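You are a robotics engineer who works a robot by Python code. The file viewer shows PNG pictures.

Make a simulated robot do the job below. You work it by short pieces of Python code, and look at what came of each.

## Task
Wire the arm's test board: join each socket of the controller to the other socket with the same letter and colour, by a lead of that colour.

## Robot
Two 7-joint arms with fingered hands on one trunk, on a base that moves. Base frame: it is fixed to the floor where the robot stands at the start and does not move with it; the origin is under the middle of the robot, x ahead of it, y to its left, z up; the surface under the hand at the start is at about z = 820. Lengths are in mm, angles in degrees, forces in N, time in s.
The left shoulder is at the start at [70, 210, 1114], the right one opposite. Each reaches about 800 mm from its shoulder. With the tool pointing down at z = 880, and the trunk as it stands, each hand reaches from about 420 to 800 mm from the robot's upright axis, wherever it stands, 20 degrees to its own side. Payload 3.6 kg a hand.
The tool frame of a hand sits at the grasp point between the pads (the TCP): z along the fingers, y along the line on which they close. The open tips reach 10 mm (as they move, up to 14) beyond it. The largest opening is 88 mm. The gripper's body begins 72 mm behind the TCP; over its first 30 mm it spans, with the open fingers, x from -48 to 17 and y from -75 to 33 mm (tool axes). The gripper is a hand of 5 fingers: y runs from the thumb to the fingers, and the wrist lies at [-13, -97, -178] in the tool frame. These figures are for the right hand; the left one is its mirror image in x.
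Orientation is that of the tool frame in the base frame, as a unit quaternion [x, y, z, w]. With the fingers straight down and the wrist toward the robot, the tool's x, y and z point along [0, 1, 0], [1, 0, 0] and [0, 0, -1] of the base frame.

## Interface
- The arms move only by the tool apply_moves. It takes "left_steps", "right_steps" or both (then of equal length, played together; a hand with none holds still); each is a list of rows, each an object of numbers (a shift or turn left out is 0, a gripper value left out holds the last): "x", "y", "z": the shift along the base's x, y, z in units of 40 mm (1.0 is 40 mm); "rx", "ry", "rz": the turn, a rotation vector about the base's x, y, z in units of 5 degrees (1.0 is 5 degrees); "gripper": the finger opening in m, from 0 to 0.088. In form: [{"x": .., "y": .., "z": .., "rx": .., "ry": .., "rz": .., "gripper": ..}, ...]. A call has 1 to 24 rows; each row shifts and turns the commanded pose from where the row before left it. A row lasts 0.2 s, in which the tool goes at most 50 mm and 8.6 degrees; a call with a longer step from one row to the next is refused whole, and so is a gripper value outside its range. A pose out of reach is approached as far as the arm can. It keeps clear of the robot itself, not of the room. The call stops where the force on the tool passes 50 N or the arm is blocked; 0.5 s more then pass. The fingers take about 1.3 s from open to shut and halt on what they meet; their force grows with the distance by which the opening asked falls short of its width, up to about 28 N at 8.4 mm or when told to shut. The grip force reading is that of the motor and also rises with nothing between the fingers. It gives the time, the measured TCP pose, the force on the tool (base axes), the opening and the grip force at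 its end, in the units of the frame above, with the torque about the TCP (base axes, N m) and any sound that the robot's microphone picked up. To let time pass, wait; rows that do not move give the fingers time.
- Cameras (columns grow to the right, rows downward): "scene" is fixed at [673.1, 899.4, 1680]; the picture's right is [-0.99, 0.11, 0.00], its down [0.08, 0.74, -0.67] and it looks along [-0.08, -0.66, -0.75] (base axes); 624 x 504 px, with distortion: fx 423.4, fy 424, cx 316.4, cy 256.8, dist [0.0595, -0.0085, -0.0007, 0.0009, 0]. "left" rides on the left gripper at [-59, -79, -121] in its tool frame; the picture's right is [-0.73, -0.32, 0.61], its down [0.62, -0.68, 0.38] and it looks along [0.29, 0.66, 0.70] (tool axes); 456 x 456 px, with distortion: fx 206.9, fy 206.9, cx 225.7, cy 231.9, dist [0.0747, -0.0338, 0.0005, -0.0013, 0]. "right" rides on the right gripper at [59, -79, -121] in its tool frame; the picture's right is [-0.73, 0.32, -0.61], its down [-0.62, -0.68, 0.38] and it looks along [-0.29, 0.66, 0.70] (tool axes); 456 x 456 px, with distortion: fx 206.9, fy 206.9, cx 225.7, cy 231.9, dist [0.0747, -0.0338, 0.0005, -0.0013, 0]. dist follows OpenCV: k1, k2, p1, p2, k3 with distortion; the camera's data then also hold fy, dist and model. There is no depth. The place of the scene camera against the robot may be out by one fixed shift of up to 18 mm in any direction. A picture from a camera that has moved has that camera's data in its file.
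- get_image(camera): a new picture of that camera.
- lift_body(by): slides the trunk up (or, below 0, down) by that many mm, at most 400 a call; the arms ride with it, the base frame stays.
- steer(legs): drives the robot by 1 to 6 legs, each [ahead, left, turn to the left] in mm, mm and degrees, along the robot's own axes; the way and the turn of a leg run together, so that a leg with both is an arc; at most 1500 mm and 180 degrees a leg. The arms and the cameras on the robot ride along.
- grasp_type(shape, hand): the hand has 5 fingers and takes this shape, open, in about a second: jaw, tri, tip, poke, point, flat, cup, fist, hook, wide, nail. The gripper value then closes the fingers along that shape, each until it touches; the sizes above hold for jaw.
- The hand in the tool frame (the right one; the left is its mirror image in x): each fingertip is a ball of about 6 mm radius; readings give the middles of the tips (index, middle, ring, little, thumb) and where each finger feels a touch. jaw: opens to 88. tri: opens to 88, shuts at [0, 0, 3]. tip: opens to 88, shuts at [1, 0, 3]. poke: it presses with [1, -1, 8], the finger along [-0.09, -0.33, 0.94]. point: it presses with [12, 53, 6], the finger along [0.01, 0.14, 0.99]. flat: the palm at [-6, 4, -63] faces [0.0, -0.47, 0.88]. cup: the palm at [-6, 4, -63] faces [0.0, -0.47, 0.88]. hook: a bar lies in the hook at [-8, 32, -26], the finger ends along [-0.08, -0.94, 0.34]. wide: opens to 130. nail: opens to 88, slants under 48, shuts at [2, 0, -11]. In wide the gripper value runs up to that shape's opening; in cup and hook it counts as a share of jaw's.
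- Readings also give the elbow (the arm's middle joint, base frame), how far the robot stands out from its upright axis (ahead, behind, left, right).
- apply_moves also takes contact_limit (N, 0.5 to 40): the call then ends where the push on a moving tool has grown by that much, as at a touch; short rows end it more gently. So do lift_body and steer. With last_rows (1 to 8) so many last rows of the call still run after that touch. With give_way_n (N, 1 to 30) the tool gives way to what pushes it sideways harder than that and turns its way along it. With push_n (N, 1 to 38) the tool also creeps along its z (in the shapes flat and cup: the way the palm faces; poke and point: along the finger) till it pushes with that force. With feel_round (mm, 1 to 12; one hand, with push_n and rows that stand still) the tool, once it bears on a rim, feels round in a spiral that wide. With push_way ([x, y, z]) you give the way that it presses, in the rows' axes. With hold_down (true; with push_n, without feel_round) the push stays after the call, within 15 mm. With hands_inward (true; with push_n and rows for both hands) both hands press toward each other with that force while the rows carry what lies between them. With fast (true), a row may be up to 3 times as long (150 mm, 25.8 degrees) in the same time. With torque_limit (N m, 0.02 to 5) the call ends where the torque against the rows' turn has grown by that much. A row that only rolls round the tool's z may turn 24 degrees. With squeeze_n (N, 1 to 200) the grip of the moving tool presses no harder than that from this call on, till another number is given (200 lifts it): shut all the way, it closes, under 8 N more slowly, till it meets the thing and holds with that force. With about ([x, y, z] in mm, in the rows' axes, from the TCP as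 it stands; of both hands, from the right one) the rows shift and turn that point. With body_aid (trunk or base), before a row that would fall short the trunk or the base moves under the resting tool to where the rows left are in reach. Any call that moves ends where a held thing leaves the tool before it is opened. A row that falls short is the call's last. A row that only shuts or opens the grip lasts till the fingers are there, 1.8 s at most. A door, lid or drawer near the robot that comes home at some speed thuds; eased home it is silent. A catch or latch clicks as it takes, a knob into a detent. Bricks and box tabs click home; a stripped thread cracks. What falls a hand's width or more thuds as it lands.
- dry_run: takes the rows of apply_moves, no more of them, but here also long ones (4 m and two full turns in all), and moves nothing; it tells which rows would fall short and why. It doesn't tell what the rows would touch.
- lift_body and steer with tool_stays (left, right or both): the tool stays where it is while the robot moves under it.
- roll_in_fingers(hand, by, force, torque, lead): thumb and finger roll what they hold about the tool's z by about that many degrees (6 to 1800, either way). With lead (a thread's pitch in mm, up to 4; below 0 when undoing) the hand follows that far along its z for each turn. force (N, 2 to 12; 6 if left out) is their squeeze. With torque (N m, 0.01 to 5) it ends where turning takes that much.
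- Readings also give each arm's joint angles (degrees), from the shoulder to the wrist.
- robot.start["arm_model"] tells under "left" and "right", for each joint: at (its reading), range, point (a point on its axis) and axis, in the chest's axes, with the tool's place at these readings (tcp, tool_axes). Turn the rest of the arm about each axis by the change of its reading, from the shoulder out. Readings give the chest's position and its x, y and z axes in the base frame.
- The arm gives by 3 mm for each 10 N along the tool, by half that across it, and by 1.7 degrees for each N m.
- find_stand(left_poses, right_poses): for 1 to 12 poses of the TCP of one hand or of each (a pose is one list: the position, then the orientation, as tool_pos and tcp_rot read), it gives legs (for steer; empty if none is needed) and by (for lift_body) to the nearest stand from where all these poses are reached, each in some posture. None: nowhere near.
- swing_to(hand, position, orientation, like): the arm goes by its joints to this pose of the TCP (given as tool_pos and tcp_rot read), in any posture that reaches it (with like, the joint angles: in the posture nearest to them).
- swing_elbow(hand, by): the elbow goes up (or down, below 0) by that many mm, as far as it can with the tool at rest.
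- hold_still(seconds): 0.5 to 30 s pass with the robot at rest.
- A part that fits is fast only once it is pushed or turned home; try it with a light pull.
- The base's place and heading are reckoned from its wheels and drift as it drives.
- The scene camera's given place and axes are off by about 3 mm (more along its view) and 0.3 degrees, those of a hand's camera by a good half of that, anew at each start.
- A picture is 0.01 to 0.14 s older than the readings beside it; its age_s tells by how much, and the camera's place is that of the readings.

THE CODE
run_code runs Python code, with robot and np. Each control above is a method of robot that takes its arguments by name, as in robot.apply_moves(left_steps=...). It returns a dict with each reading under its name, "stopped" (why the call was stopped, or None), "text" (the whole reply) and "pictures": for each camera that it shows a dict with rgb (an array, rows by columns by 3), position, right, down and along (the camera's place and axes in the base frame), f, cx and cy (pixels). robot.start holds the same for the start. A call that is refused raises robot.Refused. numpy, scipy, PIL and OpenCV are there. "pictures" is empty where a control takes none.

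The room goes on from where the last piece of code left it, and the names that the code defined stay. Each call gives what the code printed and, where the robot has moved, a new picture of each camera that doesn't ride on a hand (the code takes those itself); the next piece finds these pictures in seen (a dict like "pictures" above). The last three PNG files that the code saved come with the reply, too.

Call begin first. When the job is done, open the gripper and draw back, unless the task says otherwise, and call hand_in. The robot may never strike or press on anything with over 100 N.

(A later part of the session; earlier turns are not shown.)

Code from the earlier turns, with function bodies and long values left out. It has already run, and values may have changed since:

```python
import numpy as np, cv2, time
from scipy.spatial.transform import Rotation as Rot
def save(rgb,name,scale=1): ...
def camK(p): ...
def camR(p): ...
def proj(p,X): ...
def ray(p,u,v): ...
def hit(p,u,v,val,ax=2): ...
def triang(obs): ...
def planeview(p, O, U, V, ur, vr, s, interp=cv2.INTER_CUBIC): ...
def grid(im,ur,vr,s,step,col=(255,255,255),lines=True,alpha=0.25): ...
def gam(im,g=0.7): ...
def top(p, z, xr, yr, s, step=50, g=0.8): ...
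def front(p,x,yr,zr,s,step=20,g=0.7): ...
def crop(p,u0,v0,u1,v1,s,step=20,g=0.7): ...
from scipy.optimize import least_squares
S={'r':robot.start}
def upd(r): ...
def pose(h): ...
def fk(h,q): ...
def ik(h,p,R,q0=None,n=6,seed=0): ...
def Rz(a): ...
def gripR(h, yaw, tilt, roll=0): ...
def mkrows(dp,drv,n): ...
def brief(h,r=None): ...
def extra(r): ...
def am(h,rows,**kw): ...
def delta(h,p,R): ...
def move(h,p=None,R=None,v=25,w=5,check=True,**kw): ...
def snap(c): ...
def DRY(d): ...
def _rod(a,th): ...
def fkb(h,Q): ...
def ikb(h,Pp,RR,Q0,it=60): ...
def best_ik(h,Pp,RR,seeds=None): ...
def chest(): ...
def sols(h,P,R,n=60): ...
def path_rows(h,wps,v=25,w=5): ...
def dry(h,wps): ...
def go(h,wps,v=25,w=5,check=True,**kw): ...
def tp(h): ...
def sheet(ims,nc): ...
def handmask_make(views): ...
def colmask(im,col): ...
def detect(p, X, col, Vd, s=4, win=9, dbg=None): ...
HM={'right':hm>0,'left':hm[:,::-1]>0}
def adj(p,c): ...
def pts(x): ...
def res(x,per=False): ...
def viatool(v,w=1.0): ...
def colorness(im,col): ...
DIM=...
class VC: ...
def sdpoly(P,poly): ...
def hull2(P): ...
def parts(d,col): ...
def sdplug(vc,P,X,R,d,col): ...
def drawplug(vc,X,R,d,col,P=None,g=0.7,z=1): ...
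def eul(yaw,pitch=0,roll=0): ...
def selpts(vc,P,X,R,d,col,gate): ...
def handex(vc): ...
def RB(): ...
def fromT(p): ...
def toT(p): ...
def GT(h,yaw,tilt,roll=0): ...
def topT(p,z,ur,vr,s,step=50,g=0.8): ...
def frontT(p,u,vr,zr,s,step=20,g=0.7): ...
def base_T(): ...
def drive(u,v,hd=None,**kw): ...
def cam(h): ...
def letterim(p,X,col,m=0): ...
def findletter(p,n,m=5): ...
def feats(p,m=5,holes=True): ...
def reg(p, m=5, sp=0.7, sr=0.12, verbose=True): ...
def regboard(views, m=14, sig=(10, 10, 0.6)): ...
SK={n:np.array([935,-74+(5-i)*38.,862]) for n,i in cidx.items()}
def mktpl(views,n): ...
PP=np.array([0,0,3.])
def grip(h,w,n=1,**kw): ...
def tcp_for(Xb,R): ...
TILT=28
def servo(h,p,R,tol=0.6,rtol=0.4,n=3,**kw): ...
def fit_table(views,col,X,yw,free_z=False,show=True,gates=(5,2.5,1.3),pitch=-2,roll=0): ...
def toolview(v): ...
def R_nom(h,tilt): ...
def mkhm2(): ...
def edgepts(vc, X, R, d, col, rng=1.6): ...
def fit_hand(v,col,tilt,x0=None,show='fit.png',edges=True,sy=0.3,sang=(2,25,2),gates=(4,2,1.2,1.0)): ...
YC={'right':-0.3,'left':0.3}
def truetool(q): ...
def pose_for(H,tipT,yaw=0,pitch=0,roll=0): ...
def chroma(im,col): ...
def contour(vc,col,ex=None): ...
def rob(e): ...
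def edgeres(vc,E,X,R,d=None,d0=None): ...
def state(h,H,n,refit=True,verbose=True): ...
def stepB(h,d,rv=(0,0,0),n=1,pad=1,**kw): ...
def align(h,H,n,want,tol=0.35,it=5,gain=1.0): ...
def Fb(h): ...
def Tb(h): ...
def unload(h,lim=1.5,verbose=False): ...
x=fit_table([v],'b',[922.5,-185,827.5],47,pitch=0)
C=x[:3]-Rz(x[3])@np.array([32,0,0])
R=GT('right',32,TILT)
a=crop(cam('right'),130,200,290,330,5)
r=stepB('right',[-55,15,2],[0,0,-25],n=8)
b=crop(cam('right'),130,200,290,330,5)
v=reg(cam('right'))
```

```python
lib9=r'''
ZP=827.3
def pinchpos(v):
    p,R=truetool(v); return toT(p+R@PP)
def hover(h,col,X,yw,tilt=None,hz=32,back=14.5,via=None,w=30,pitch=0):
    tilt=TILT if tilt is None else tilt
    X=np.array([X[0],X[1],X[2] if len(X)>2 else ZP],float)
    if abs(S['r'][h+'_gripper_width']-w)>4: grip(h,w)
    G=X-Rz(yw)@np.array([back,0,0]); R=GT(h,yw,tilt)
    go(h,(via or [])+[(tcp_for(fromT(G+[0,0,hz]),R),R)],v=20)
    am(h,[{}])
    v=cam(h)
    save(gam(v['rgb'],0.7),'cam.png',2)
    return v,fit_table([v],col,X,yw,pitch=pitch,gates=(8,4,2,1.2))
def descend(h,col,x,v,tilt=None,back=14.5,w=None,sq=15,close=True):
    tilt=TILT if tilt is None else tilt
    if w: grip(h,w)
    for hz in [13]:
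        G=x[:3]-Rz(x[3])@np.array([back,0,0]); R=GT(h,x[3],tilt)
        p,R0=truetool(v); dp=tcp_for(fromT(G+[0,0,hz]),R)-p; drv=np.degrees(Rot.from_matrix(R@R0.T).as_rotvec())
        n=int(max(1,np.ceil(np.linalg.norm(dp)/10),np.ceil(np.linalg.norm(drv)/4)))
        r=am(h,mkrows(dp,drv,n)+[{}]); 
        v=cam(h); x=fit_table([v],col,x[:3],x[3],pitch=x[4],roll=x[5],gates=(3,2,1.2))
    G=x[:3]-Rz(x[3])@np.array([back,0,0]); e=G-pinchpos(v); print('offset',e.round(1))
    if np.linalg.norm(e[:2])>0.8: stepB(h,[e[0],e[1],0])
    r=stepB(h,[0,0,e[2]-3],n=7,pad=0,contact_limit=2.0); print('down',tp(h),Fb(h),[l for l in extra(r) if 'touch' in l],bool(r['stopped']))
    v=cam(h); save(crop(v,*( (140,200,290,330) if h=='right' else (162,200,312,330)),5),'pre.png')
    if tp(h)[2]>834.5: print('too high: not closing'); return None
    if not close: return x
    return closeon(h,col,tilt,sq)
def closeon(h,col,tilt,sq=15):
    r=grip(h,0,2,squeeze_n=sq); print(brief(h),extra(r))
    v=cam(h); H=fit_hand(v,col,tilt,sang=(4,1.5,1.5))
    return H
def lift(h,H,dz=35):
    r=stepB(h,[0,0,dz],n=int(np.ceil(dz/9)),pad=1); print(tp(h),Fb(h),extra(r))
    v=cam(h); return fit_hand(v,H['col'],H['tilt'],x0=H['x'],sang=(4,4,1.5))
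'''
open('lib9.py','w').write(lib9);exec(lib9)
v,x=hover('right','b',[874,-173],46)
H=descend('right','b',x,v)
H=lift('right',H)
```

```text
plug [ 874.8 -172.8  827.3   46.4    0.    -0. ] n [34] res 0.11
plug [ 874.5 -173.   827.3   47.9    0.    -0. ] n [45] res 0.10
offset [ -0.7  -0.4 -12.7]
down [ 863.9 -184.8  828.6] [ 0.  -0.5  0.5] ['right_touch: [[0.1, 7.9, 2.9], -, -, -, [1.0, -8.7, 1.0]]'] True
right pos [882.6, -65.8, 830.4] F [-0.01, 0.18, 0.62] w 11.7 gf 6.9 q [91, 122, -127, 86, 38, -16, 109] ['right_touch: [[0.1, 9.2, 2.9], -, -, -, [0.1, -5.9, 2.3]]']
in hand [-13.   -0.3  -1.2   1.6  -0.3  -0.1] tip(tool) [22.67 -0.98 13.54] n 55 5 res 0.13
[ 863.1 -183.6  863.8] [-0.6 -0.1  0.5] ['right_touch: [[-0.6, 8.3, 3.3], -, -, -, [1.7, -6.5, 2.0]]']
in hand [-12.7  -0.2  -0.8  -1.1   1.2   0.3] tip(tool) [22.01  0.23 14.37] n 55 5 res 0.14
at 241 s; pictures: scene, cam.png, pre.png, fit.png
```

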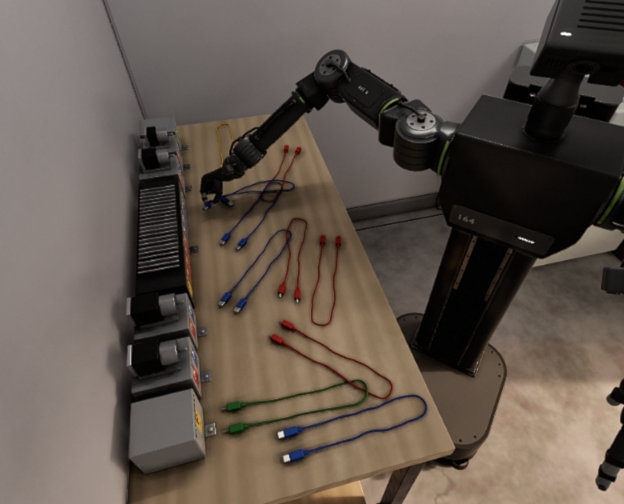

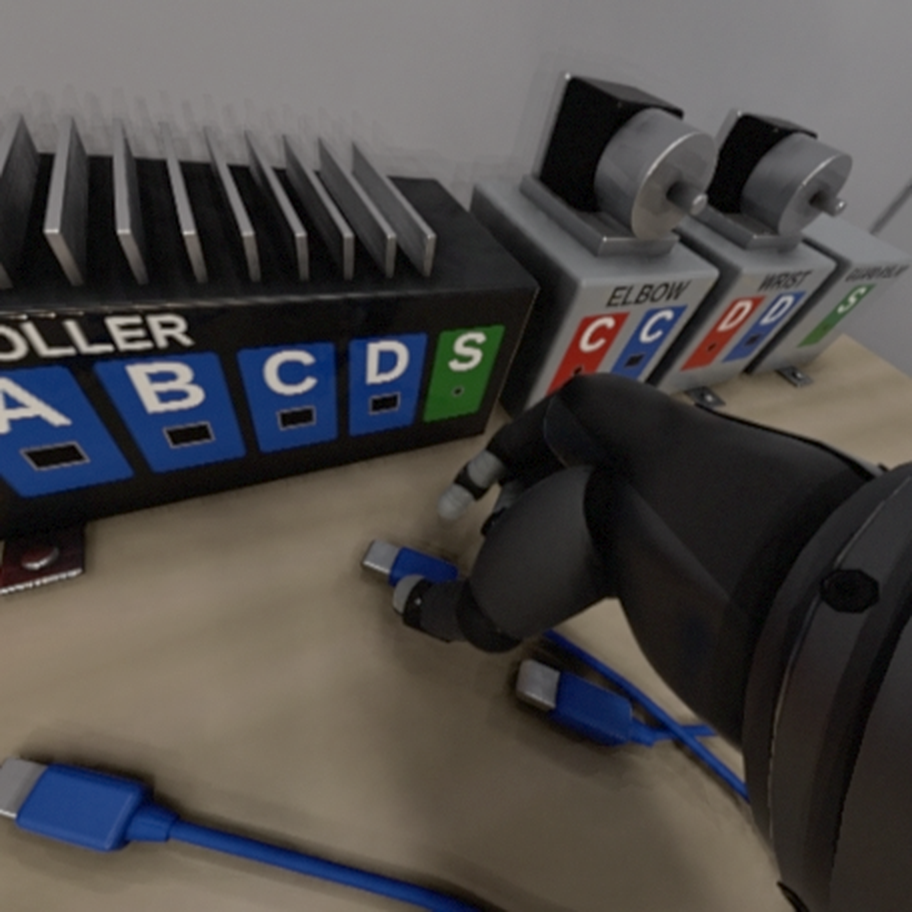

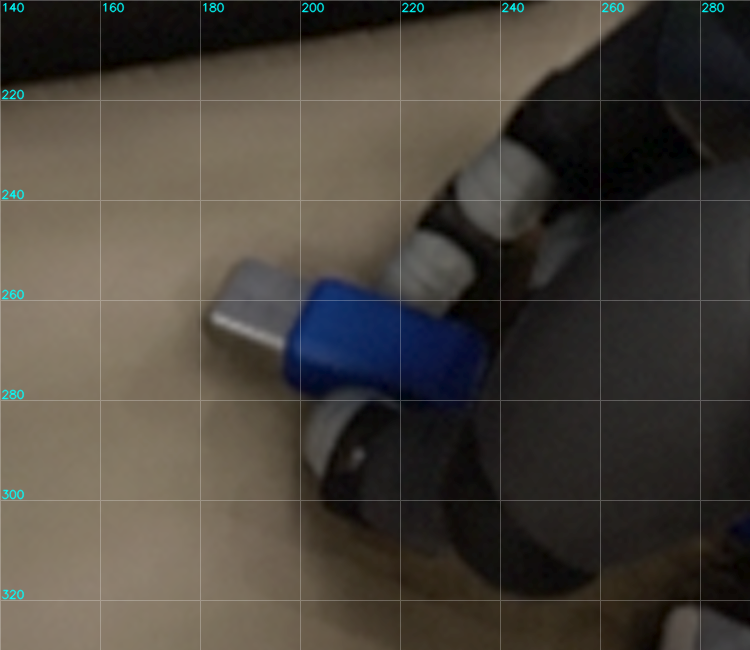

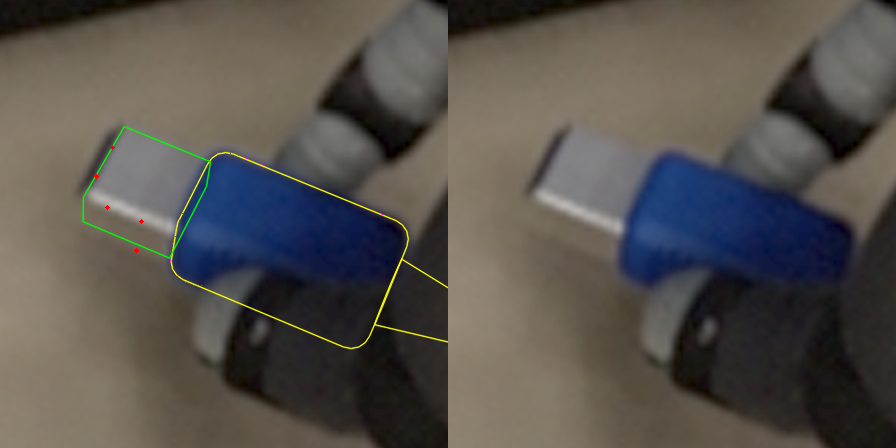

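```python
print(S['r']['text'])
r=grip('right',0,1,squeeze_n=15);print(brief('right'),extra(r))
r=am('right',[{}]*3);print(brief('right'),extra(r))
import inspect
print(lib9[lib9.index('def descend'):][:600])
```

```text
time: 241.0
left_tool_pos: [348.3, 762.9, 1199.6]
left_tcp_rot: [0.317, 0.948, -0.001, -0.002]
left_ft_force: [-0.2, -0.4, 0.5]
left_ft_torque: [-0.01, -0.02, 0.03]
left_gripper_width: 80.7
left_finger_force: 0.1
left_shape: tip
left_fingertips: [[0.4, 47.7, 1.9], [7.7, -2.9, -39.8], [21.1, -4.5, -47.4], [30.5, -7.4, -52.2], [0.2, -49.5, 0.9]]
left_joint angles: [124.9, 47.5, -98.0, 102.5, 86.6, -81.1, 55.4]
left_elbow: [-6.5, 683.3, 1303.1]
right_tool_pos: [880.7, -63.4, 863.8]
right_tcp_rot: [0.862, 0.447, 0.213, -0.111]
right_ft_force: [-0.6, -0.2, 0.5]
right_ft_torque: [-0.01, 0.03, 0.0]
right_gripper_width: 13.1
right_finger_force: 7.0
right_shape: tip
right_fingertips: [[0.4, 11.9, 2.9], [-7.2, -2.5, -49.9], [-21.4, -3.6, -55.1], [-31.0, -6.0, -59.1], [0.9, -10.9, 2.1]]
right_touch: [[-0.6, 8.3, 3.3], -, -, -, [1.7, -6.5, 2.0]]
right_joint angles: [81.2, 123.3, -118.3, 90.1, 43.5, -17.7, 106.7]
right_elbow: [507.8, -126.9, 1185.8]
right joints allow a turn about the tool's z of: [110.0, -100.0]
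trunk travel left (down, up): [-711.0, 229.0]
robot x, y, heading: [173.2, 227.0, 53.2]
stands out: [592.0, 267.0, 484.0, 778.0]
chest position: [172.0, 226.4, 1175.1]
chest axes: [[0.6028, 0.7979, -0.0011], [-0.7979, 0.6028, 0.0009], [0.0014, 0.0003, 1.0]]
right pos [880.9, -63.3, 863.8] F [-0.02, 0.54, -0.16] w 13.4 gf 6.8 q [81, 123, -118, 90, 44, -18, 107] ['right_touch: [[1.8, 7.6, 3.4], -, -, -, [1.5, -7.6, 2.0]]']
right pos [881.0, -63.3, 863.7] F [-0.3, 0.46, 0.02] w 13.1 gf 6.9 q [81, 123, -118, 90, 44, -18, 107] ['right_touch: [[0.9, 8.2, 2.4], -, -, -, [1.7, -6.9, 1.6]]']
def descend(h,col,x,v,tilt=None,back=14.5,w=None,sq=15,close=True):
    tilt=TILT if tilt is None else tilt
    if w: grip(h,w)
    for hz in [13]:
        G=x[:3]-Rz(x[3])@np.array([back,0,0]); R=GT(h,x[3],tilt)
        p,R0=truetool(v); dp=tcp_for(fromT(G+[0,0,hz]),R)-p; drv=np.degrees(Rot.from_matrix(R@R0.T).as_rotvec())
        n=int(max(1,np.ceil(np.linalg.norm(dp)/10),np.ceil(np.linalg.norm(drv)/4)))
        r=am(h,mkrows(dp,drv,n)+[{}]); 
        v=cam(h); x=fit_table([v],col,x[:3],x[3],pitch=x[4],roll=x[5],gates=(3,2,1.2))
    G=x[:3]-Rz(x[3])@np.array([back,0,0]); e=G-pinchpos(v); pri
at 245 s; pictures: scene
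```

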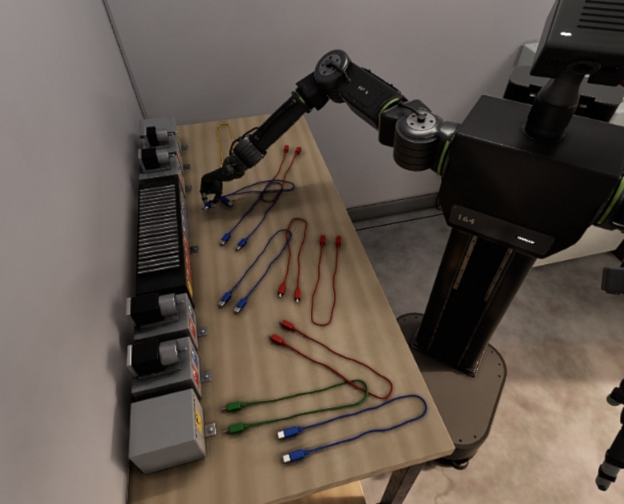

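```python
r=grip('right',0,2,squeeze_n=16);print(brief('right'),extra(r))
if r['right_finger_force']<10:
    r=grip('right',9.5,2,squeeze_n=200);print(brief('right'),extra(r))
    r=am('right',[{}]*3);print(brief('right'),extra(r))
```

```text
right pos [880.9, -63.3, 863.8] F [0.34, 0.12, -0.17] w 11.4 gf 7.6 q [81, 123, -118, 90, 44, -18, 107] ['right_touch: [[-0.6, 8.4, 2.9], -, -, -, [0.1, -7.1, 2.5]]']
right pos [880.9, -63.3, 863.8] F [0.0, -0.04, -0.31] w 11.8 gf 5.8 q [81, 123, -118, 90, 44, -18, 107] ['right_touch: [[-0.5, 7.8, 3.0], -, -, -, [0.7, -7.1, 2.4]]']
right pos [881.0, -63.3, 863.7] F [0.06, -0.18, -0.23] w 12.3 gf 4.0 q [81, 123, -118, 90, 44, -18, 107] ['right_touch: [[0.1, 7.8, 2.6], -, -, -, [1.4, -7.6, 1.6]]']
at 250 s; pictures: scene
```

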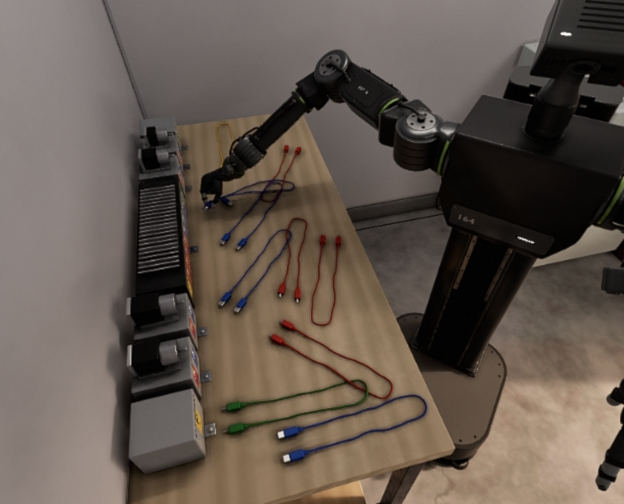

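```python
r=grip('right',0,2,squeeze_n=15);print(brief('right'),extra(r))
r=stepB('right',[0,0,-31],n=5);print(brief('right'),tp('right'),extra(r))
r=stepB('right',[0,0,-1.5],n=1);print(brief('right'),tp('right'),extra(r))
r=grip('right',30,1);print(brief('right'),extra(r))
r=am('right',[{}]*2);print(brief('right'),extra(r))
r=stepB('right',[0,0,12],n=2);print(brief('right'),tp('right'),extra(r))
v=cam('right');x=fit_table([v],'b',[874,-173,827.3],47,pitch=0,gates=(8,4,2,1.2))
```

```text
right pos [880.8, -63.3, 863.8] F [0.1, 0.0, -0.47] w 11.6 gf 7.3 q [81, 123, -118, 90, 44, -18, 107] ['right_touch: [[-0.6, 7.4, 2.5], -, -, -, [1.0, -7.2, 3.4]]']
right pos [881.3, -65.1, 835.7] F [0.0, 0.2, -0.4] w 11.6 gf 6.6 q [89, 122, -126, 86, 38, -17, 109] [ 863.5 -185.4  835.7] ['right_touch: [[-0.6, 8.1, 3.1], -, -, -, [1.4, -6.9, 3.0]]']
right pos [881.3, -64.0, 834.2] F [-0.4, 1.0, -0.3] w 11.6 gf 7.2 q [90, 122, -127, 86, 38, -17, 109] [ 863.6 -184.3  834.2] ['right_touch: [[0.1, 8.4, 2.4], -, -, -, [0.1, -6.9, 2.6]]']
right pos [881.5, -63.7, 834.0] F [-0.16, 0.22, -0.15] w 29.4 gf 0.0 q [90, 122, -127, 86, 38, -17, 109] []
right pos [881.5, -63.7, 834.0] F [-0.14, -0.02, -0.16] w 29.5 gf 0.1 q [90, 122, -127, 86, 38, -17, 109] []
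right pos [881.4, -64.4, 845.0] F [-0.7, 0.0, -0.2] w 29.5 gf 0.0 q [86, 122, -123, 88, 40, -17, 108] [ 863.7 -184.7  845. ] []
plug [ 874.  -174.2  827.3   47.5    0.     0. ] n [24] res 0.16
at 260 s; pictures: scene
```

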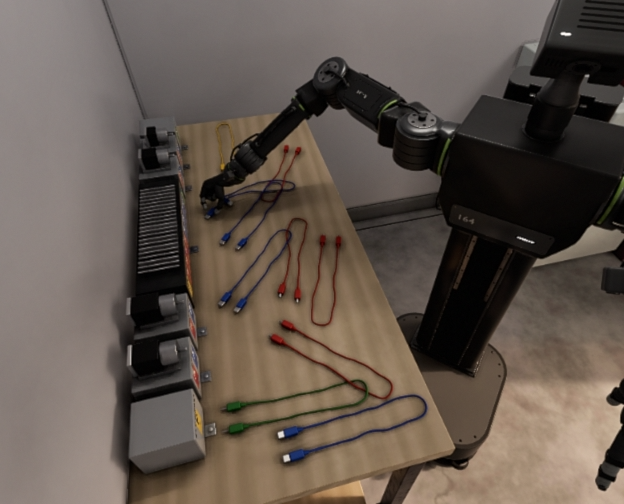

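```python
G=x[:3]-Rz(x[3])@np.array([14.5,0,0]); e=G-pinchpos(v);print(e)
stepB('right',[e[0],e[1],-7],n=2);print(brief('right'),tp('right'))
for i in range(5):
    dz=831.3-tp('right')[2]
    if dz>-0.6: break
    r=stepB('right',[0,0,max(dz,-3)],pad=2);print(brief('right'),tp('right'),extra(r))
H=closeon('right','b',TILT,15)
```

```text
[ -0.49  -1.29 -15.34]
right pos [880.6, -65.9, 837.2] F [0.4, -0.8, 0.3] w 29.5 gf 0.0 q [89, 122, -126, 86, 39, -17, 108] [ 862.6 -186.1  837.2]
right pos [880.9, -65.1, 835.0] F [0.09, 0.21, -0.24] w 29.5 gf 0.0 q [90, 122, -126, 86, 38, -16, 109] [ 863.1 -185.3  835. ] []
right pos [881.5, -66.7, 830.2] F [0.2, -0.26, -0.33] w 29.5 gf 0.1 q [90, 122, -127, 86, 38, -16, 109] [ 863.4 -187.   830.2] []
right pos [881.5, -66.7, 830.3] F [-0.11, 0.17, 0.09] w 10.6 gf 7.5 q [90, 122, -127, 86, 38, -16, 109] ['right_touch: [[-0.1, 8.4, 2.8], -, -, -, [-0.2, -7.6, 2.3]]']
in hand [-14.4  -0.3  -0.8   3.9   1.4   0.5] tip(tool) [23.3  -2.04 15.23] n 46 7 res 0.34
at 267 s; pictures: scene, fit.png
```

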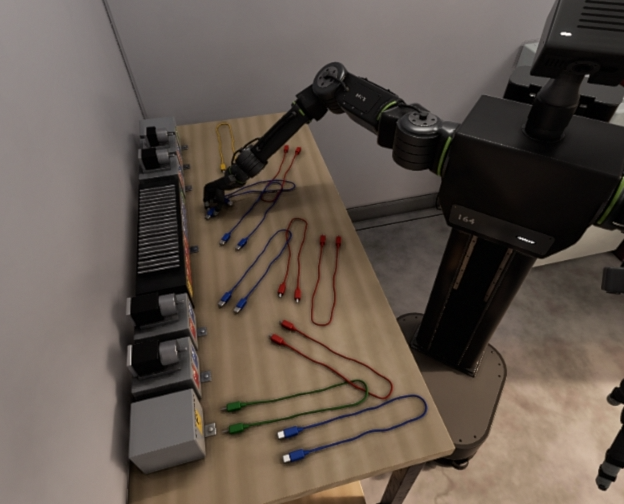

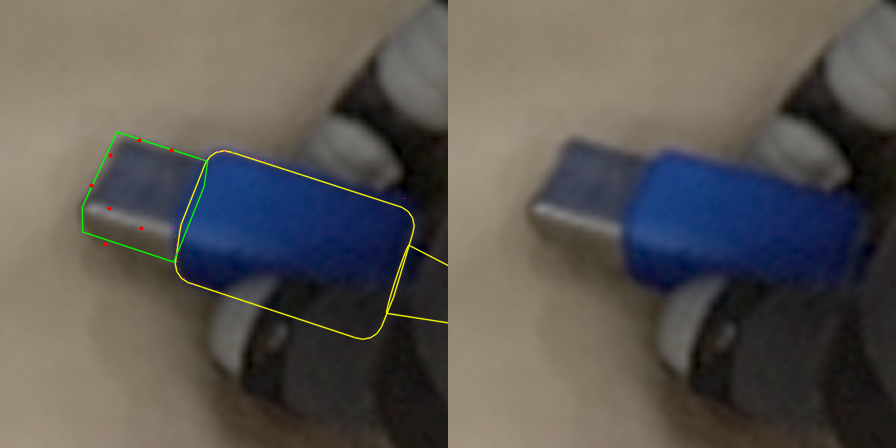

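```python
v=cam('right');H=fit_hand(v,'b',TILT,sang=(5,5,20),show='a.png')
for sq in [18,21,24]:
    r=grip('right',0,1,squeeze_n=sq);r=am('right',[{}]*2);print(sq,brief('right'),extra(r),r['right_fingertips'][0],r['right_fingertips'][4])
    if r['right_finger_force']>13: break
v=cam('right');H=fit_hand(v,'b',TILT,sang=(5,5,20))
```

```text
in hand [-14.5  -0.3  -1.    1.2   6.9   4.2] tip(tool) [22.3  -0.77 17.31] n 52 6 res 0.27
18 right pos [881.4, -66.9, 830.3] F [-0.3, -0.18, -0.19] w 11.3 gf 8.2 q [90, 122, -127, 86, 38, -16, 109] ['right_touch: [[0.5, 6.6, 2.8], -, -, -, [1.9, -7.8, 3.1]]'] [0.4, 10.5, 3.1] [1.1, -12.4, 2.5]
21 right pos [881.3, -66.9, 830.3] F [-0.31, -0.17, -0.3] w 11.5 gf 9.6 q [90, 122, -127, 86, 38, -16, 109] ['right_touch: [[0.4, 7.2, 3.3], -, -, -, [1.2, -8.5, 1.4]]'] [1.1, 11.2, 2.1] [1.1, -12.4, 2.5]
24 right pos [881.4, -66.8, 830.3] F [0.09, 0.09, -0.12] w 12.0 gf 11.1 q [90, 122, -127, 86, 38, -16, 109] ['right_touch: [[1.7, 6.9, 3.4], -, -, -, [1.1, -8.8, 1.2]]'] [1.1, 10.6, 2.8] [1.1, -12.4, 2.5]
in hand [-14.7  -0.3  -1.6  -0.5   7.2  -1.5] tip(tool) [22.74 -0.09 17.14] n 54 6 res 0.31
at 273 s; pictures: scene, a.png, fit.png
```

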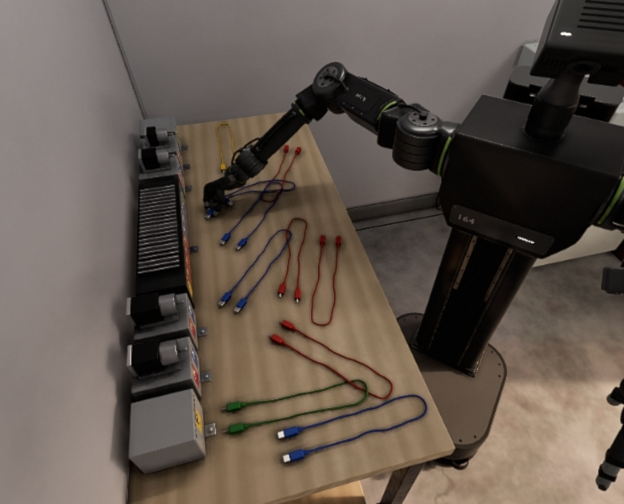

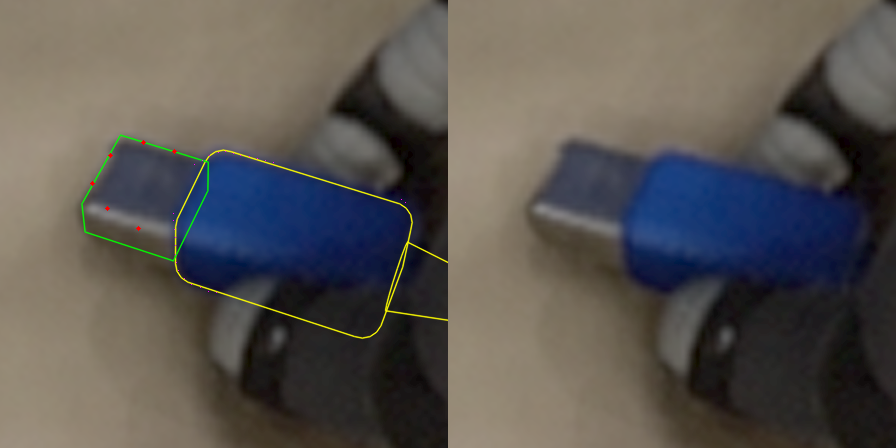

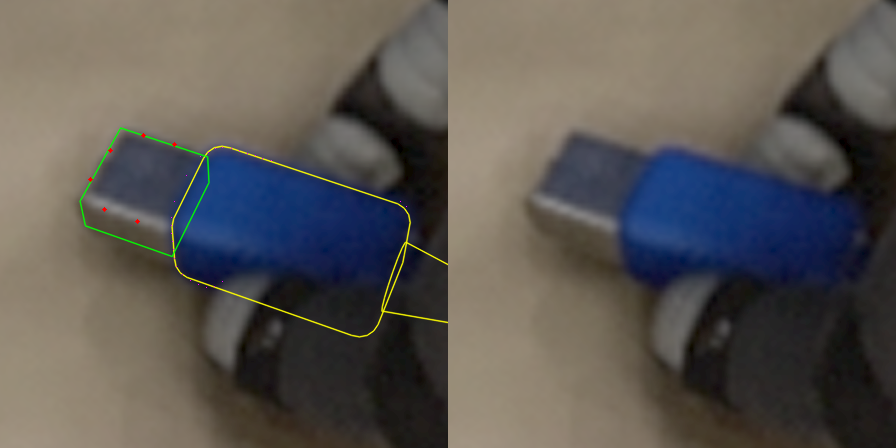

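```python
r=grip('right',30,1,squeeze_n=200);print(brief('right'),extra(r))
v1=cam('right')
r=stepB('right',[0,0,40],n=4)
r=upd(robot.grasp_type(shape='tip',hand='right'));print(brief('right'))
r=grip('right',30,1);print(brief('right'),extra(r))
go('right',[(fromT([835,-215,875]),GT('right',47,TILT))]);v2=reg(cam('right'))
go('right',[(fromT([850,-215,875]),GT('right',10,TILT))]);v3=reg(cam('right'))
x=fit_table([v1,v2,v3],'b',[874,-174,827.3],47,pitch=0,free_z=True,gates=(6,3,1.5,1.2))
save(gam(v3['rgb'],0.7),'cam.png',2)
```

```text
right pos [881.4, -66.8, 830.4] F [-0.11, 0.12, -0.19] w 31.2 gf 0.1 q [90, 122, -127, 86, 38, -16, 109] []
right pos [882.0, -65.5, 870.6] F [-0.2, -0.5, 0.5] w 77.3 gf 0.1 q [79, 123, -117, 90, 45, -17, 106]
right pos [880.2, -67.6, 871.9] F [0.02, 0.19, 0.13] w 29.0 gf 0.2 q [79, 124, -117, 90, 45, -17, 106] []
reg n=13 rms 0.10 dpos [-0.06  0.38 -0.14] drot [-0.01  0.05  0.02]
reg n=10 rms 0.11 dpos [0.1  0.38 0.4 ] drot [ 0.13  0.09 -0.06]
plug [ 873.6 -174.7  828.    44.9   10.1    1.2] n [48, 189, 205] res 0.20
at 287 s; pictures: scene, cam.png
```

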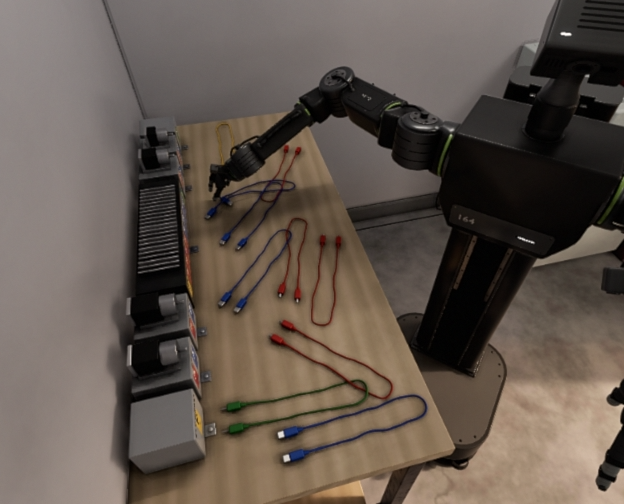

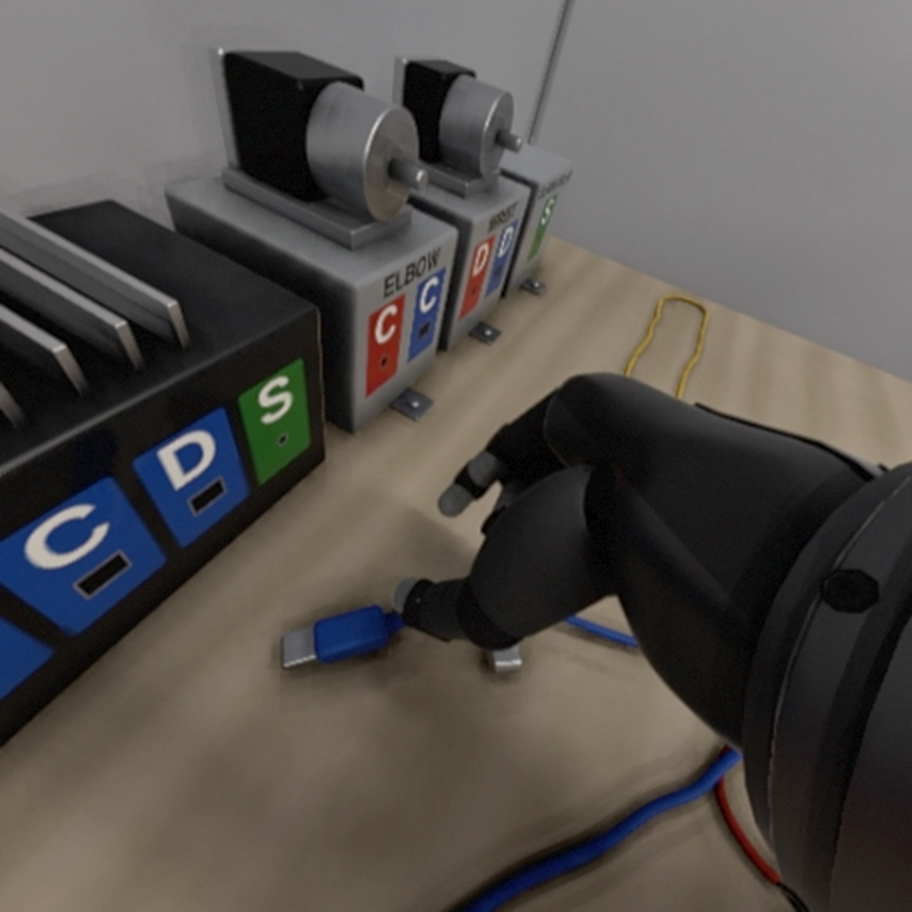

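```python
lib9=r'''
ZP=827.3
def pinchpos(v):
    p,R=truetool(v); return toT(p+R@PP)
def plugR(x): return RB()@eul(x[3],x[4],x[5])
def gpose(h,x,tilt,back=14.5,up=1.0,lean=0):
    Rp=RB()@eul(x[3],x[4],x[5]*lean); R=Rp@gripR(h,0,tilt)
    return tcp_for(fromT(x[:3])+plugR(x)@np.array([-back,0,0])+np.array([0,0,up]),R),R
def fit_table(views,col,X,yw,free_z=False,show=True,gates=(5,2.5,1.3),pitch=0,roll=0,sg=None):
    x=np.r_[X,yw,pitch,roll].astype(float); d=DIM[col]
    def unp(x): return fromT(x[:3]),plugR(x),d
    Xb,Rb,_=unp(x)
    vcs=[VC(v,Xb-Rb[:,0]*13) for v in views]; Ps=[contour(vc,col,handex2(vc)) for vc in vcs]
    if sg is None: sg=np.array([50,50,(2 if free_z else 0.1),50,(8 if free_z else .3),(6 if free_z else .3)])
    xp=x.copy()
    for g in gates:
        sel=[selpts(vc,P,*unp(x),col,g) for vc,P in zip(vcs,Ps)]
        if sum(len(P) for P in sel)<10: print('plug not found'); return None
        def f(x):
            e=np.concatenate([sdplug(vc,P,*unp(x),col) for vc,P in zip(vcs,sel) if len(P)])/0.4
            return np.r_[rob(e)*0.4,(x-xp)/sg]
        s=least_squares(f,x,max_nfev=25);x=s.x
    print('plug',x.round(1),'n',[len(p) for p in sel],'res %.2f'%(s.fun[:-6].std()))
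    if show: save(sheet([drawplug(vc,*unp(x),col,P) for vc,P in zip(vcs,sel)],len(vcs)),'tab.png',1.3)
    return x
HMO={}
def mkhmo():
    m=np.zeros((456,456),np.uint8)
    cv2.fillPoly(m,[np.array([(217,250),(224,232),(245,212),(275,185),(305,182),(350,197),(456,225),(456,456),(382,456),(365,375),(325,340),(305,303),(250,327),(220,322),(194,308),(194,292),(204,286),(231,286),(234,270),(240,256),(228,261),(219,259)],np.int32)],1)
    HMO['right']=m>0; HMO['left']=np.roll(m[:,::-1]>0,-4,1)
mkhmo()
def handex2(vc):
    if 'hand' not in vc.p: return None
    uv=np.clip(vc.uv,0,455).astype(int); h=vc.p['hand']
    return (HMO[h] if 25<vc.p.get('w',0)<34 else HM[h])[uv[...,1],uv[...,0]]
_cam0=cam if '_cam0' not in globals() else _cam0
def cam(h):
    q=_cam0(h); q['w']=S['r'][h+'_gripper_width']; return q
def relgo(h,v,p,R,step=10,**kw):
    p0,R0=truetool(v); dp=p-p0; drv=np.degrees(Rot.from_matrix(R@R0.T).as_rotvec())
    n=int(max(1,np.ceil(np.linalg.norm(dp)/step),np.ceil(np.linalg.norm(drv)/4)))
    r=am(h,mkrows(dp,drv,n)+[{}],**kw)
    if r['stopped']: print('STOP',r['stopped'])
    return r
def descend(h,col,x,v,tilt=None,back=14.5,sq=18,close=True,lean=0):
    tilt=TILT if tilt is None else tilt
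    p,R=gpose(h,x,tilt,back,lean=lean)
    p0,_=truetool(v)
    if np.linalg.norm((p-p0)[:2])>12:
        go(h,[(p+[0,0,24],R)],v=15); v=cam(h)
    relgo(h,v,p+[0,0,13],R)
    v=cam(h); x2=fit_table([v],col,x[:3],x[3],pitch=x[4],roll=x[5],gates=(3,2,1.2),show=False,sg=np.array([2,2,.1,1.5,.3,.3]))
    if x2 is not None: x=x2
    p,R=gpose(h,x,tilt,back,lean=lean)
    relgo(h,v,p+[0,0,4],R,step=4,contact_limit=3)
    for i in range(4):
        v=cam(h); e=p-truetool(v)[0]
        if abs(e[2])<0.7 and np.linalg.norm(e[:2])<1.8: break
        r=am(h,mkrows(e*[.8,.8,.8],[0,0,0],2)+[{}],contact_limit=3)
        if r['stopped']: print('touch',extra(r)); v=cam(h); e=p-truetool(v)[0]; break
    print('down',tp(h),'err',(RB().T@e).round(1),Fb(h),'w',S['r'][h+'_gripper_width'])
    save(crop(v,*( (140,200,290,330) if h=='right' else (162,200,312,330)),4),'pre.png')
    if abs(e[2])>2.5: print('not down: not closing'); return None
    if not close: return x
    return closeon(h,col,tilt,sq)
def touchy(h,n=1):
    ys=[]
    for l in S['r']['text'].split('\n'):
        if l.startswith(h+'_touch'):
            t=eval(l.split(':',1)[1].replace('-,','None,').replace('-]','None]'))
            if t[0] and t[4]: return (t[0][1]+t[4][1])/2,t
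    return None,None
YH={'right':[],'left':[]}
def note_y(h,reset=False):
    if reset: YH[h]=[]
    y,t=touchy(h)
    if y is not None:
        YH[h].append(y); m=np.mean(YH[h][-4:]); YC[h]=m if h=='right' else -m
def closeon(h,col,tilt,sq=18):
    r=grip(h,0,2,squeeze_n=sq); note_y(h,True); print(brief(h),extra(r))
    am(h,[{}]); note_y(h)
    v=cam(h); H=fit_hand(v,col,tilt,sang=(4,2,2))
    return H
def lift(h,H,dz=35):
    r=stepB(h,[0,0,dz],n=int(np.ceil(dz/9)),pad=1); note_y(h); print(tp(h),Fb(h),'gf',r[h+'_finger_force'],extra(r))
    v=cam(h); return fit_hand(v,H['col'],H['tilt'],x0=H['x'],sang=(4,4,2))
'''
open('lib9.py','w').write(lib9);exec(lib9)
v3['w']=29
H=descend('right','b',x,v3)
H=lift('right',H)
```

```text
plug [ 873.5 -173.5  828.    46.2   10.1    1.2] n [136] res 0.18
down [ 861.8 -184.7  834.7] err [ 1.1 -0.  -0.1] [-0.2  0.4  0.1] w 29.0
right pos [879.8, -64.3, 834.5] F [0.01, -0.37, 0.07] w 6.8 gf 18.3 q [85, 119, -122, 88, 44, -27, 101] ['right_touch: [[1.2, 5.4, 4.0], -, -, -, [-0.9, -9.1, 1.8]]']
in hand [-14.   -1.5   0.8   2.6   0.3  -0.4] tip(tool) [22.47 -2.63 16.02] n 72 4 res 0.18
[ 862.2 -182.5  869.6] [ 0.6 -0.2 -0.7] gf 18.3 ['right_touch: [[1.6, 5.5, 4.5], -, -, -, [1.4, -8.1, 1.7]]']
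in hand [-14.9  -1.4   1.   -1.8  -1.5   0.5] tip(tool) [23.65 -0.58 15.93] n 70 6 res 0.22
at 301 s; pictures: scene, pre.png, fit.png
```

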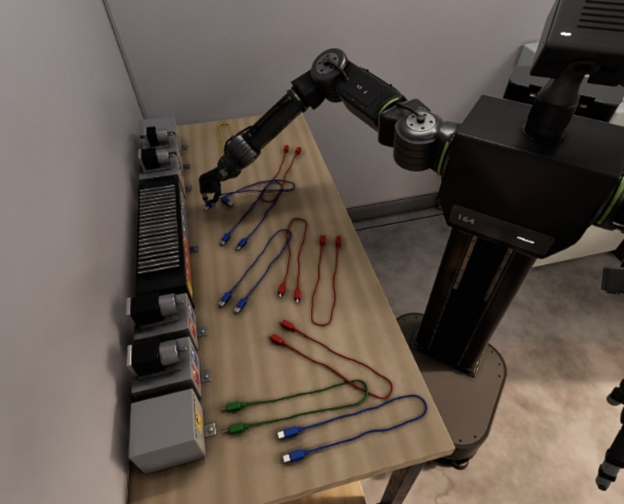

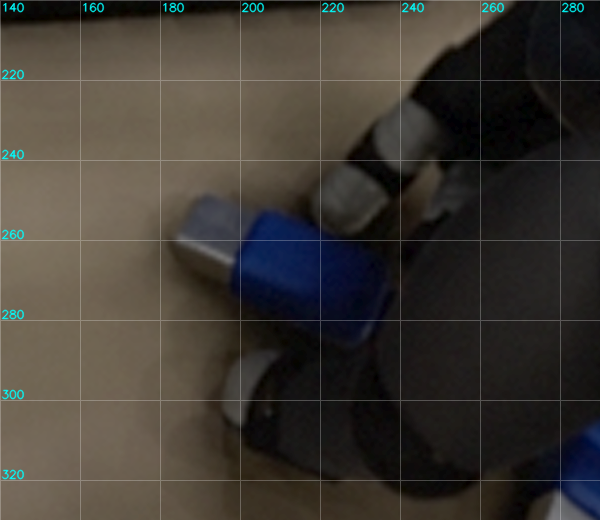

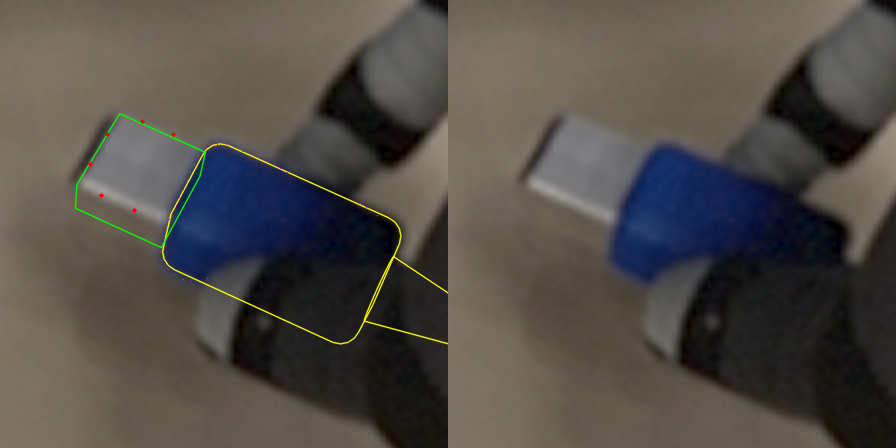

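```python
print(S['r']['right_fingertips'])
p,R=pose_for(H,SK['cbD']-[24,0,0])
go('right',[(p,R)],v=15);am('right',[{}]);note_y('right');print(brief('right'),extra(S['r']),S['r']['right_fingertips'])
v=cam('right');fit_hand(v,'b',TILT,x0=H['x'],sang=(4,6,15),show='a.png')
SANG=(4,4,3)
v,H=align('right',H,'cbD',[-12,0,0])
save(crop(v,110,190,260,310,6),'right.png')
```

```text
[[1.5, 8.4, 4.0], [-7.1, -2.1, -48.8], [-20.6, -4.5, -54.6], [-31.2, -3.9, -58.9], [0.9, -11.8, 2.8]]
['right_touch: [[1.0, 6.9, 4.6], -, -, -, [1.6, -7.9, 1.6]]']
right pos [901.9, -67.2, 865.2] F [0.14, 0.52, -0.09] w 6.6 gf 17.9 q [98, 113, -124, 90, 36, -65, 143] ['right_touch: [[0.6, 6.3, 3.4], -, -, -, [1.3, -8.0, 1.7]]'] [[1.5, 8.4, 4.0], [-7.1, -2.1, -48.8], [-20.6, -4.5, -54.6], [-31.2, -3.9, -58.9], [0.9, -11.8, 2.8]]
in hand [-14.4  -1.3   1.5   0.8  -2.8   2.9] tip(tool) [23.29 -1.74 15.49] n 71 5 res 0.19
in hand [-14.4  -1.3   1.4   0.4  -2.6   1.5] tip(tool) [23.22 -1.53 15.59] n 71 5 res 0.21
tip-socket [-24.84  -0.14  -0.74] ypr [ 2.2 -1.2  0.8] | by readings [-23.8  -0.1  -0.4] F [ 0.2  0.5 -0.1]
   step [12.85  1.26  1.32] [-0.9  1.1 -2.2]
tip-socket [-12.61  -1.67   0.16] ypr [-0.1 -0.2  0. ] | by readings [-11.7  -0.6  -0.6] F [-0.3 -0.4  0.1]
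   step [ 0.61  1.67 -0.16] [-0.  0.  0.]
tip-socket [-12.35   0.34   0.46] ypr [-0.1 -0.1  0. ] | by readings [-11.6  -0.6   0.5] F [ 0.1  0.6 -0.5]
   step [ 0.35 -0.34 -0.46] [-0.  0.  0.]
tip-socket [-12.12   0.12   0.38] ypr [-0.1 -0.1  0. ] | by readings [-11.3  -0.3   0.4] F [-0.3 -0.1  0.1]
   step [ 0.12 -0.12 -0.38] [-0.  0.  0.]
tip-socket [-12.46   0.32  -0.09] ypr [-0.1 -0.2  0. ] | by readings [-12.3  -0.2  -0.1] F [-0.4 -0.6 -0.7]
at 313 s; pictures: scene, a.png, fit.png, right.png
```

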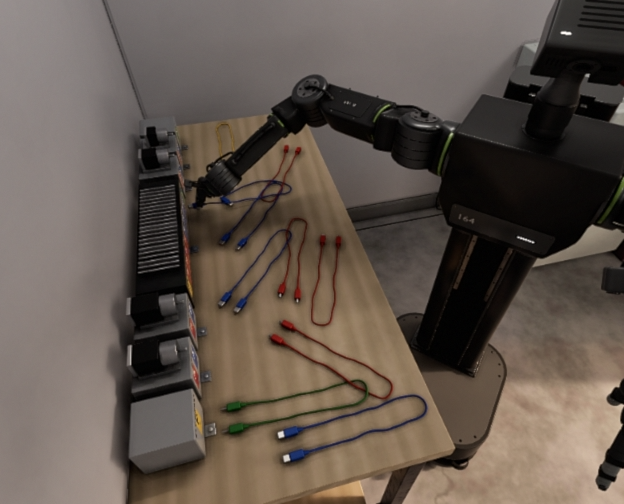

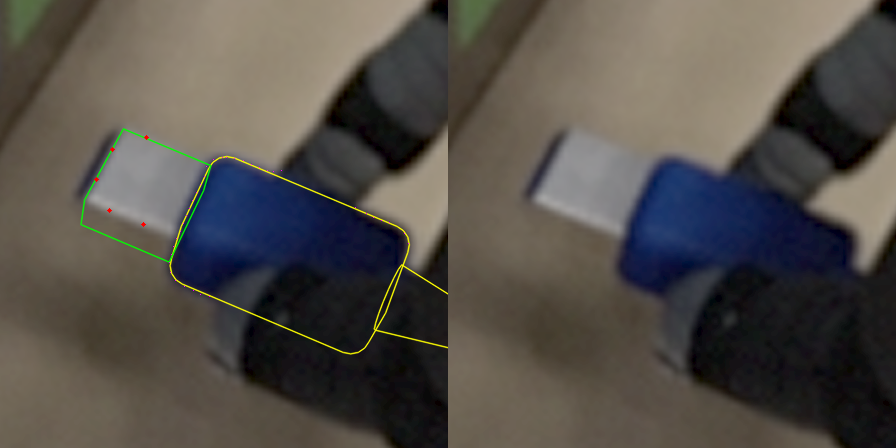

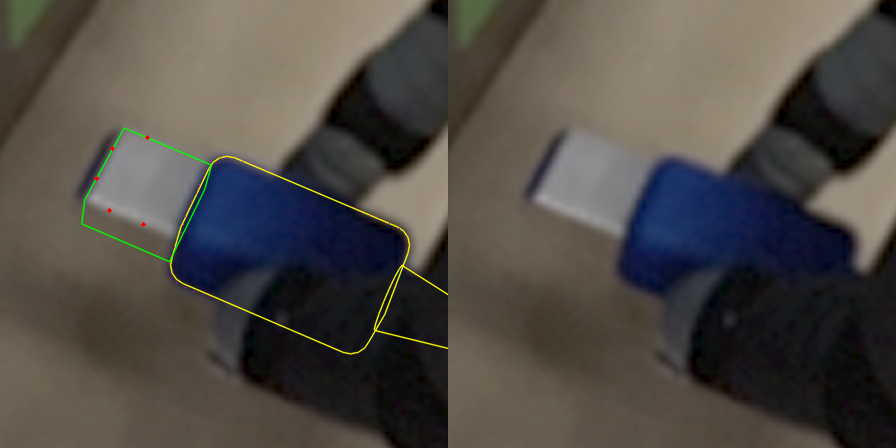

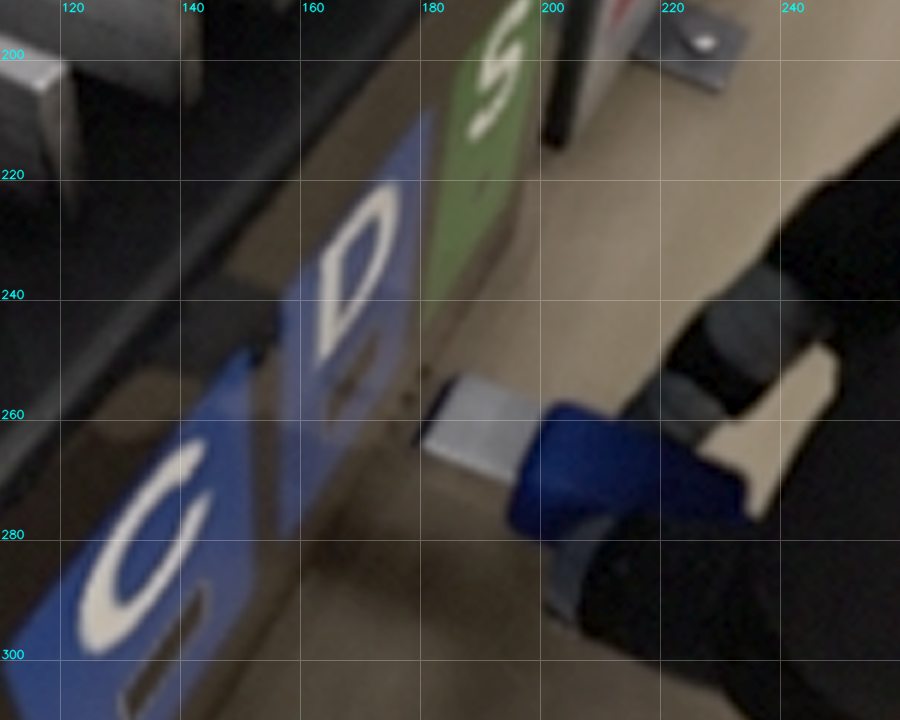

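```python
stepB('right',[8,0,0],n=3)
v,H=align('right',H,'cbD',[-4,0,0],tol=0.5,it=2)
ims=[]
for i in range(22):
    r=stepB('right',[1.0,0,0],pad=3)
    v,_,tip,Rp,p,R=state('right',H,'cbD',refit=False); ex=[e for e in extra(r) if 'touch' not in e]
    if ex: print(ex)
    if tip[0]>1: ims.append(crop(v,170,235,250,300,4,g=0.55))
    if Fb('right')[0]<-13 or r['stopped']: break
save(sheet(ims,5),'right.png')
```

```text
in hand [-14.7  -1.3   2.2  -0.5  -3.7   2.1] tip(tool) [23.51 -1.18 15.96] n 72 4 res 0.24
tip-socket [-3.8   0.01  0.08] ypr [-1.  -1.2  0.6] | by readings [-3.1 -0.1 -0.2] F [ 0.6 -0.4 -1.2]
   step [-0.08 -0.45  0.53] [-0.6  1.2  1. ]
tip-socket [-3.94 -0.01  0.04] ypr [ 0.1 -0.1  0.3] | by readings [-3.8  0.6 -0.1] F [0.  0.2 0.3]
tip-socket [-2.75 -0.21 -0.07] ypr [ 0.1 -0.2  0.3] | by readings [-2.9 -0.7 -0.9] F [ 0.1 -0.2 -0.4]
tip-socket [-2.19  0.2  -0.49] ypr [ 0.1 -0.1  0.3] | by readings [-2.3 -0.3 -1.3] F [ 0.3  0.1 -0.4]
tip-socket [-1.61  0.55 -0.23] ypr [ 0.1 -0.1  0.3] | by readings [-1.6  1.3 -0.3] F [-0.4  0.1 -0.4]
tip-socket [-0.55 -0.42 -0.43] ypr [ 0.1 -0.1  0.3] | by readings [-0.3 -0.6 -0.7] F [ 0.1 -0.4 -0.4]
tip-socket [ 0.59 -0.7  -0.67] ypr [ 0.1 -0.1  0.3] | by readings [ 0.7 -0.6 -1.3] F [-1.  -0.8 -0.8]
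tip-socket [ 1.41 -0.84 -0.58] ypr [ 0.1 -0.   0.3] | by readings [ 1.5  0.5 -0.7] F [-1.1 -0.7 -0.3]
tip-socket [ 2.16 -0.53 -0.53] ypr [ 0.1 -0.1  0.4] | by readings [ 1.1 -0.9 -0.4] F [-2.4 -1.5  0. ]
tip-socket [ 2.57 -0.33 -0.41] ypr [ 0.  -0.1  0.4] | by readings [ 1.5 -0.8 -0.4] F [-3.4 -2.   0.3]
tip-socket [ 3.57 -0.7  -0.2 ] ypr [ 0.  -0.   0.4] | by readings [ 3.6 -0.5  0. ] F [-4.5 -1.6  0.3]
tip-socket [ 5.15 -0.47 -0.08] ypr [ 0.1 -0.   0.4] | by readings [ 4.8 -0.2  1.1] F [-3.7 -0.6 -0.1]
tip-socket [ 5.9  -1.15  0.07] ypr [ 0.1 -0.1  0.4] | by readings [ 5.2 -1.2 -0.6] F [-4.3 -0.1  0.2]
tip-socket [ 6.2  -1.05  0.02] ypr [ 0.  -0.   0.4] | by readings [ 5.6 -1.1 -0.6] F [-4.2 -0.8  0.2]
tip-socket [ 6.76 -1.08  0.04] ypr [ 0.  -0.   0.4] | by readings [ 7.3 -1.3 -0.6] F [-5.2 -1.4  0.3]
tip-socket [ 7.61 -1.21 -0.21] ypr [ 0.  -0.   0.4] | by readings [ 7.6 -0.7  0.3] F [-7.  -1.6  0.1]
tip-socket [ 8.25 -1.41 -0.5 ] ypr [-0.  -0.   0.4] | by readings [ 8.7 -1.  -0.4] F [-8.7 -1.2  0.7]
tip-socket [ 8.56 -1.38  0.3 ] ypr [ 0.  -0.   0.4] | by readings [ 8.4 -1.9  0.9] F [-9.4 -1.2  0.2]
tip-socket [ 9.18 -1.22  0.21] ypr [0.  0.1 0.4] | by readings [ 9.1 -1.4 -1.1] F [-11.2  -0.6   0.4]
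tip-socket [ 9.89 -1.2   1.06] ypr [0.  0.1 0.4] | by readings [10.  -0.9  0. ] F [-13.4   0.   -1.6]
at 345 s; pictures: scene, fit.png, right.png
```

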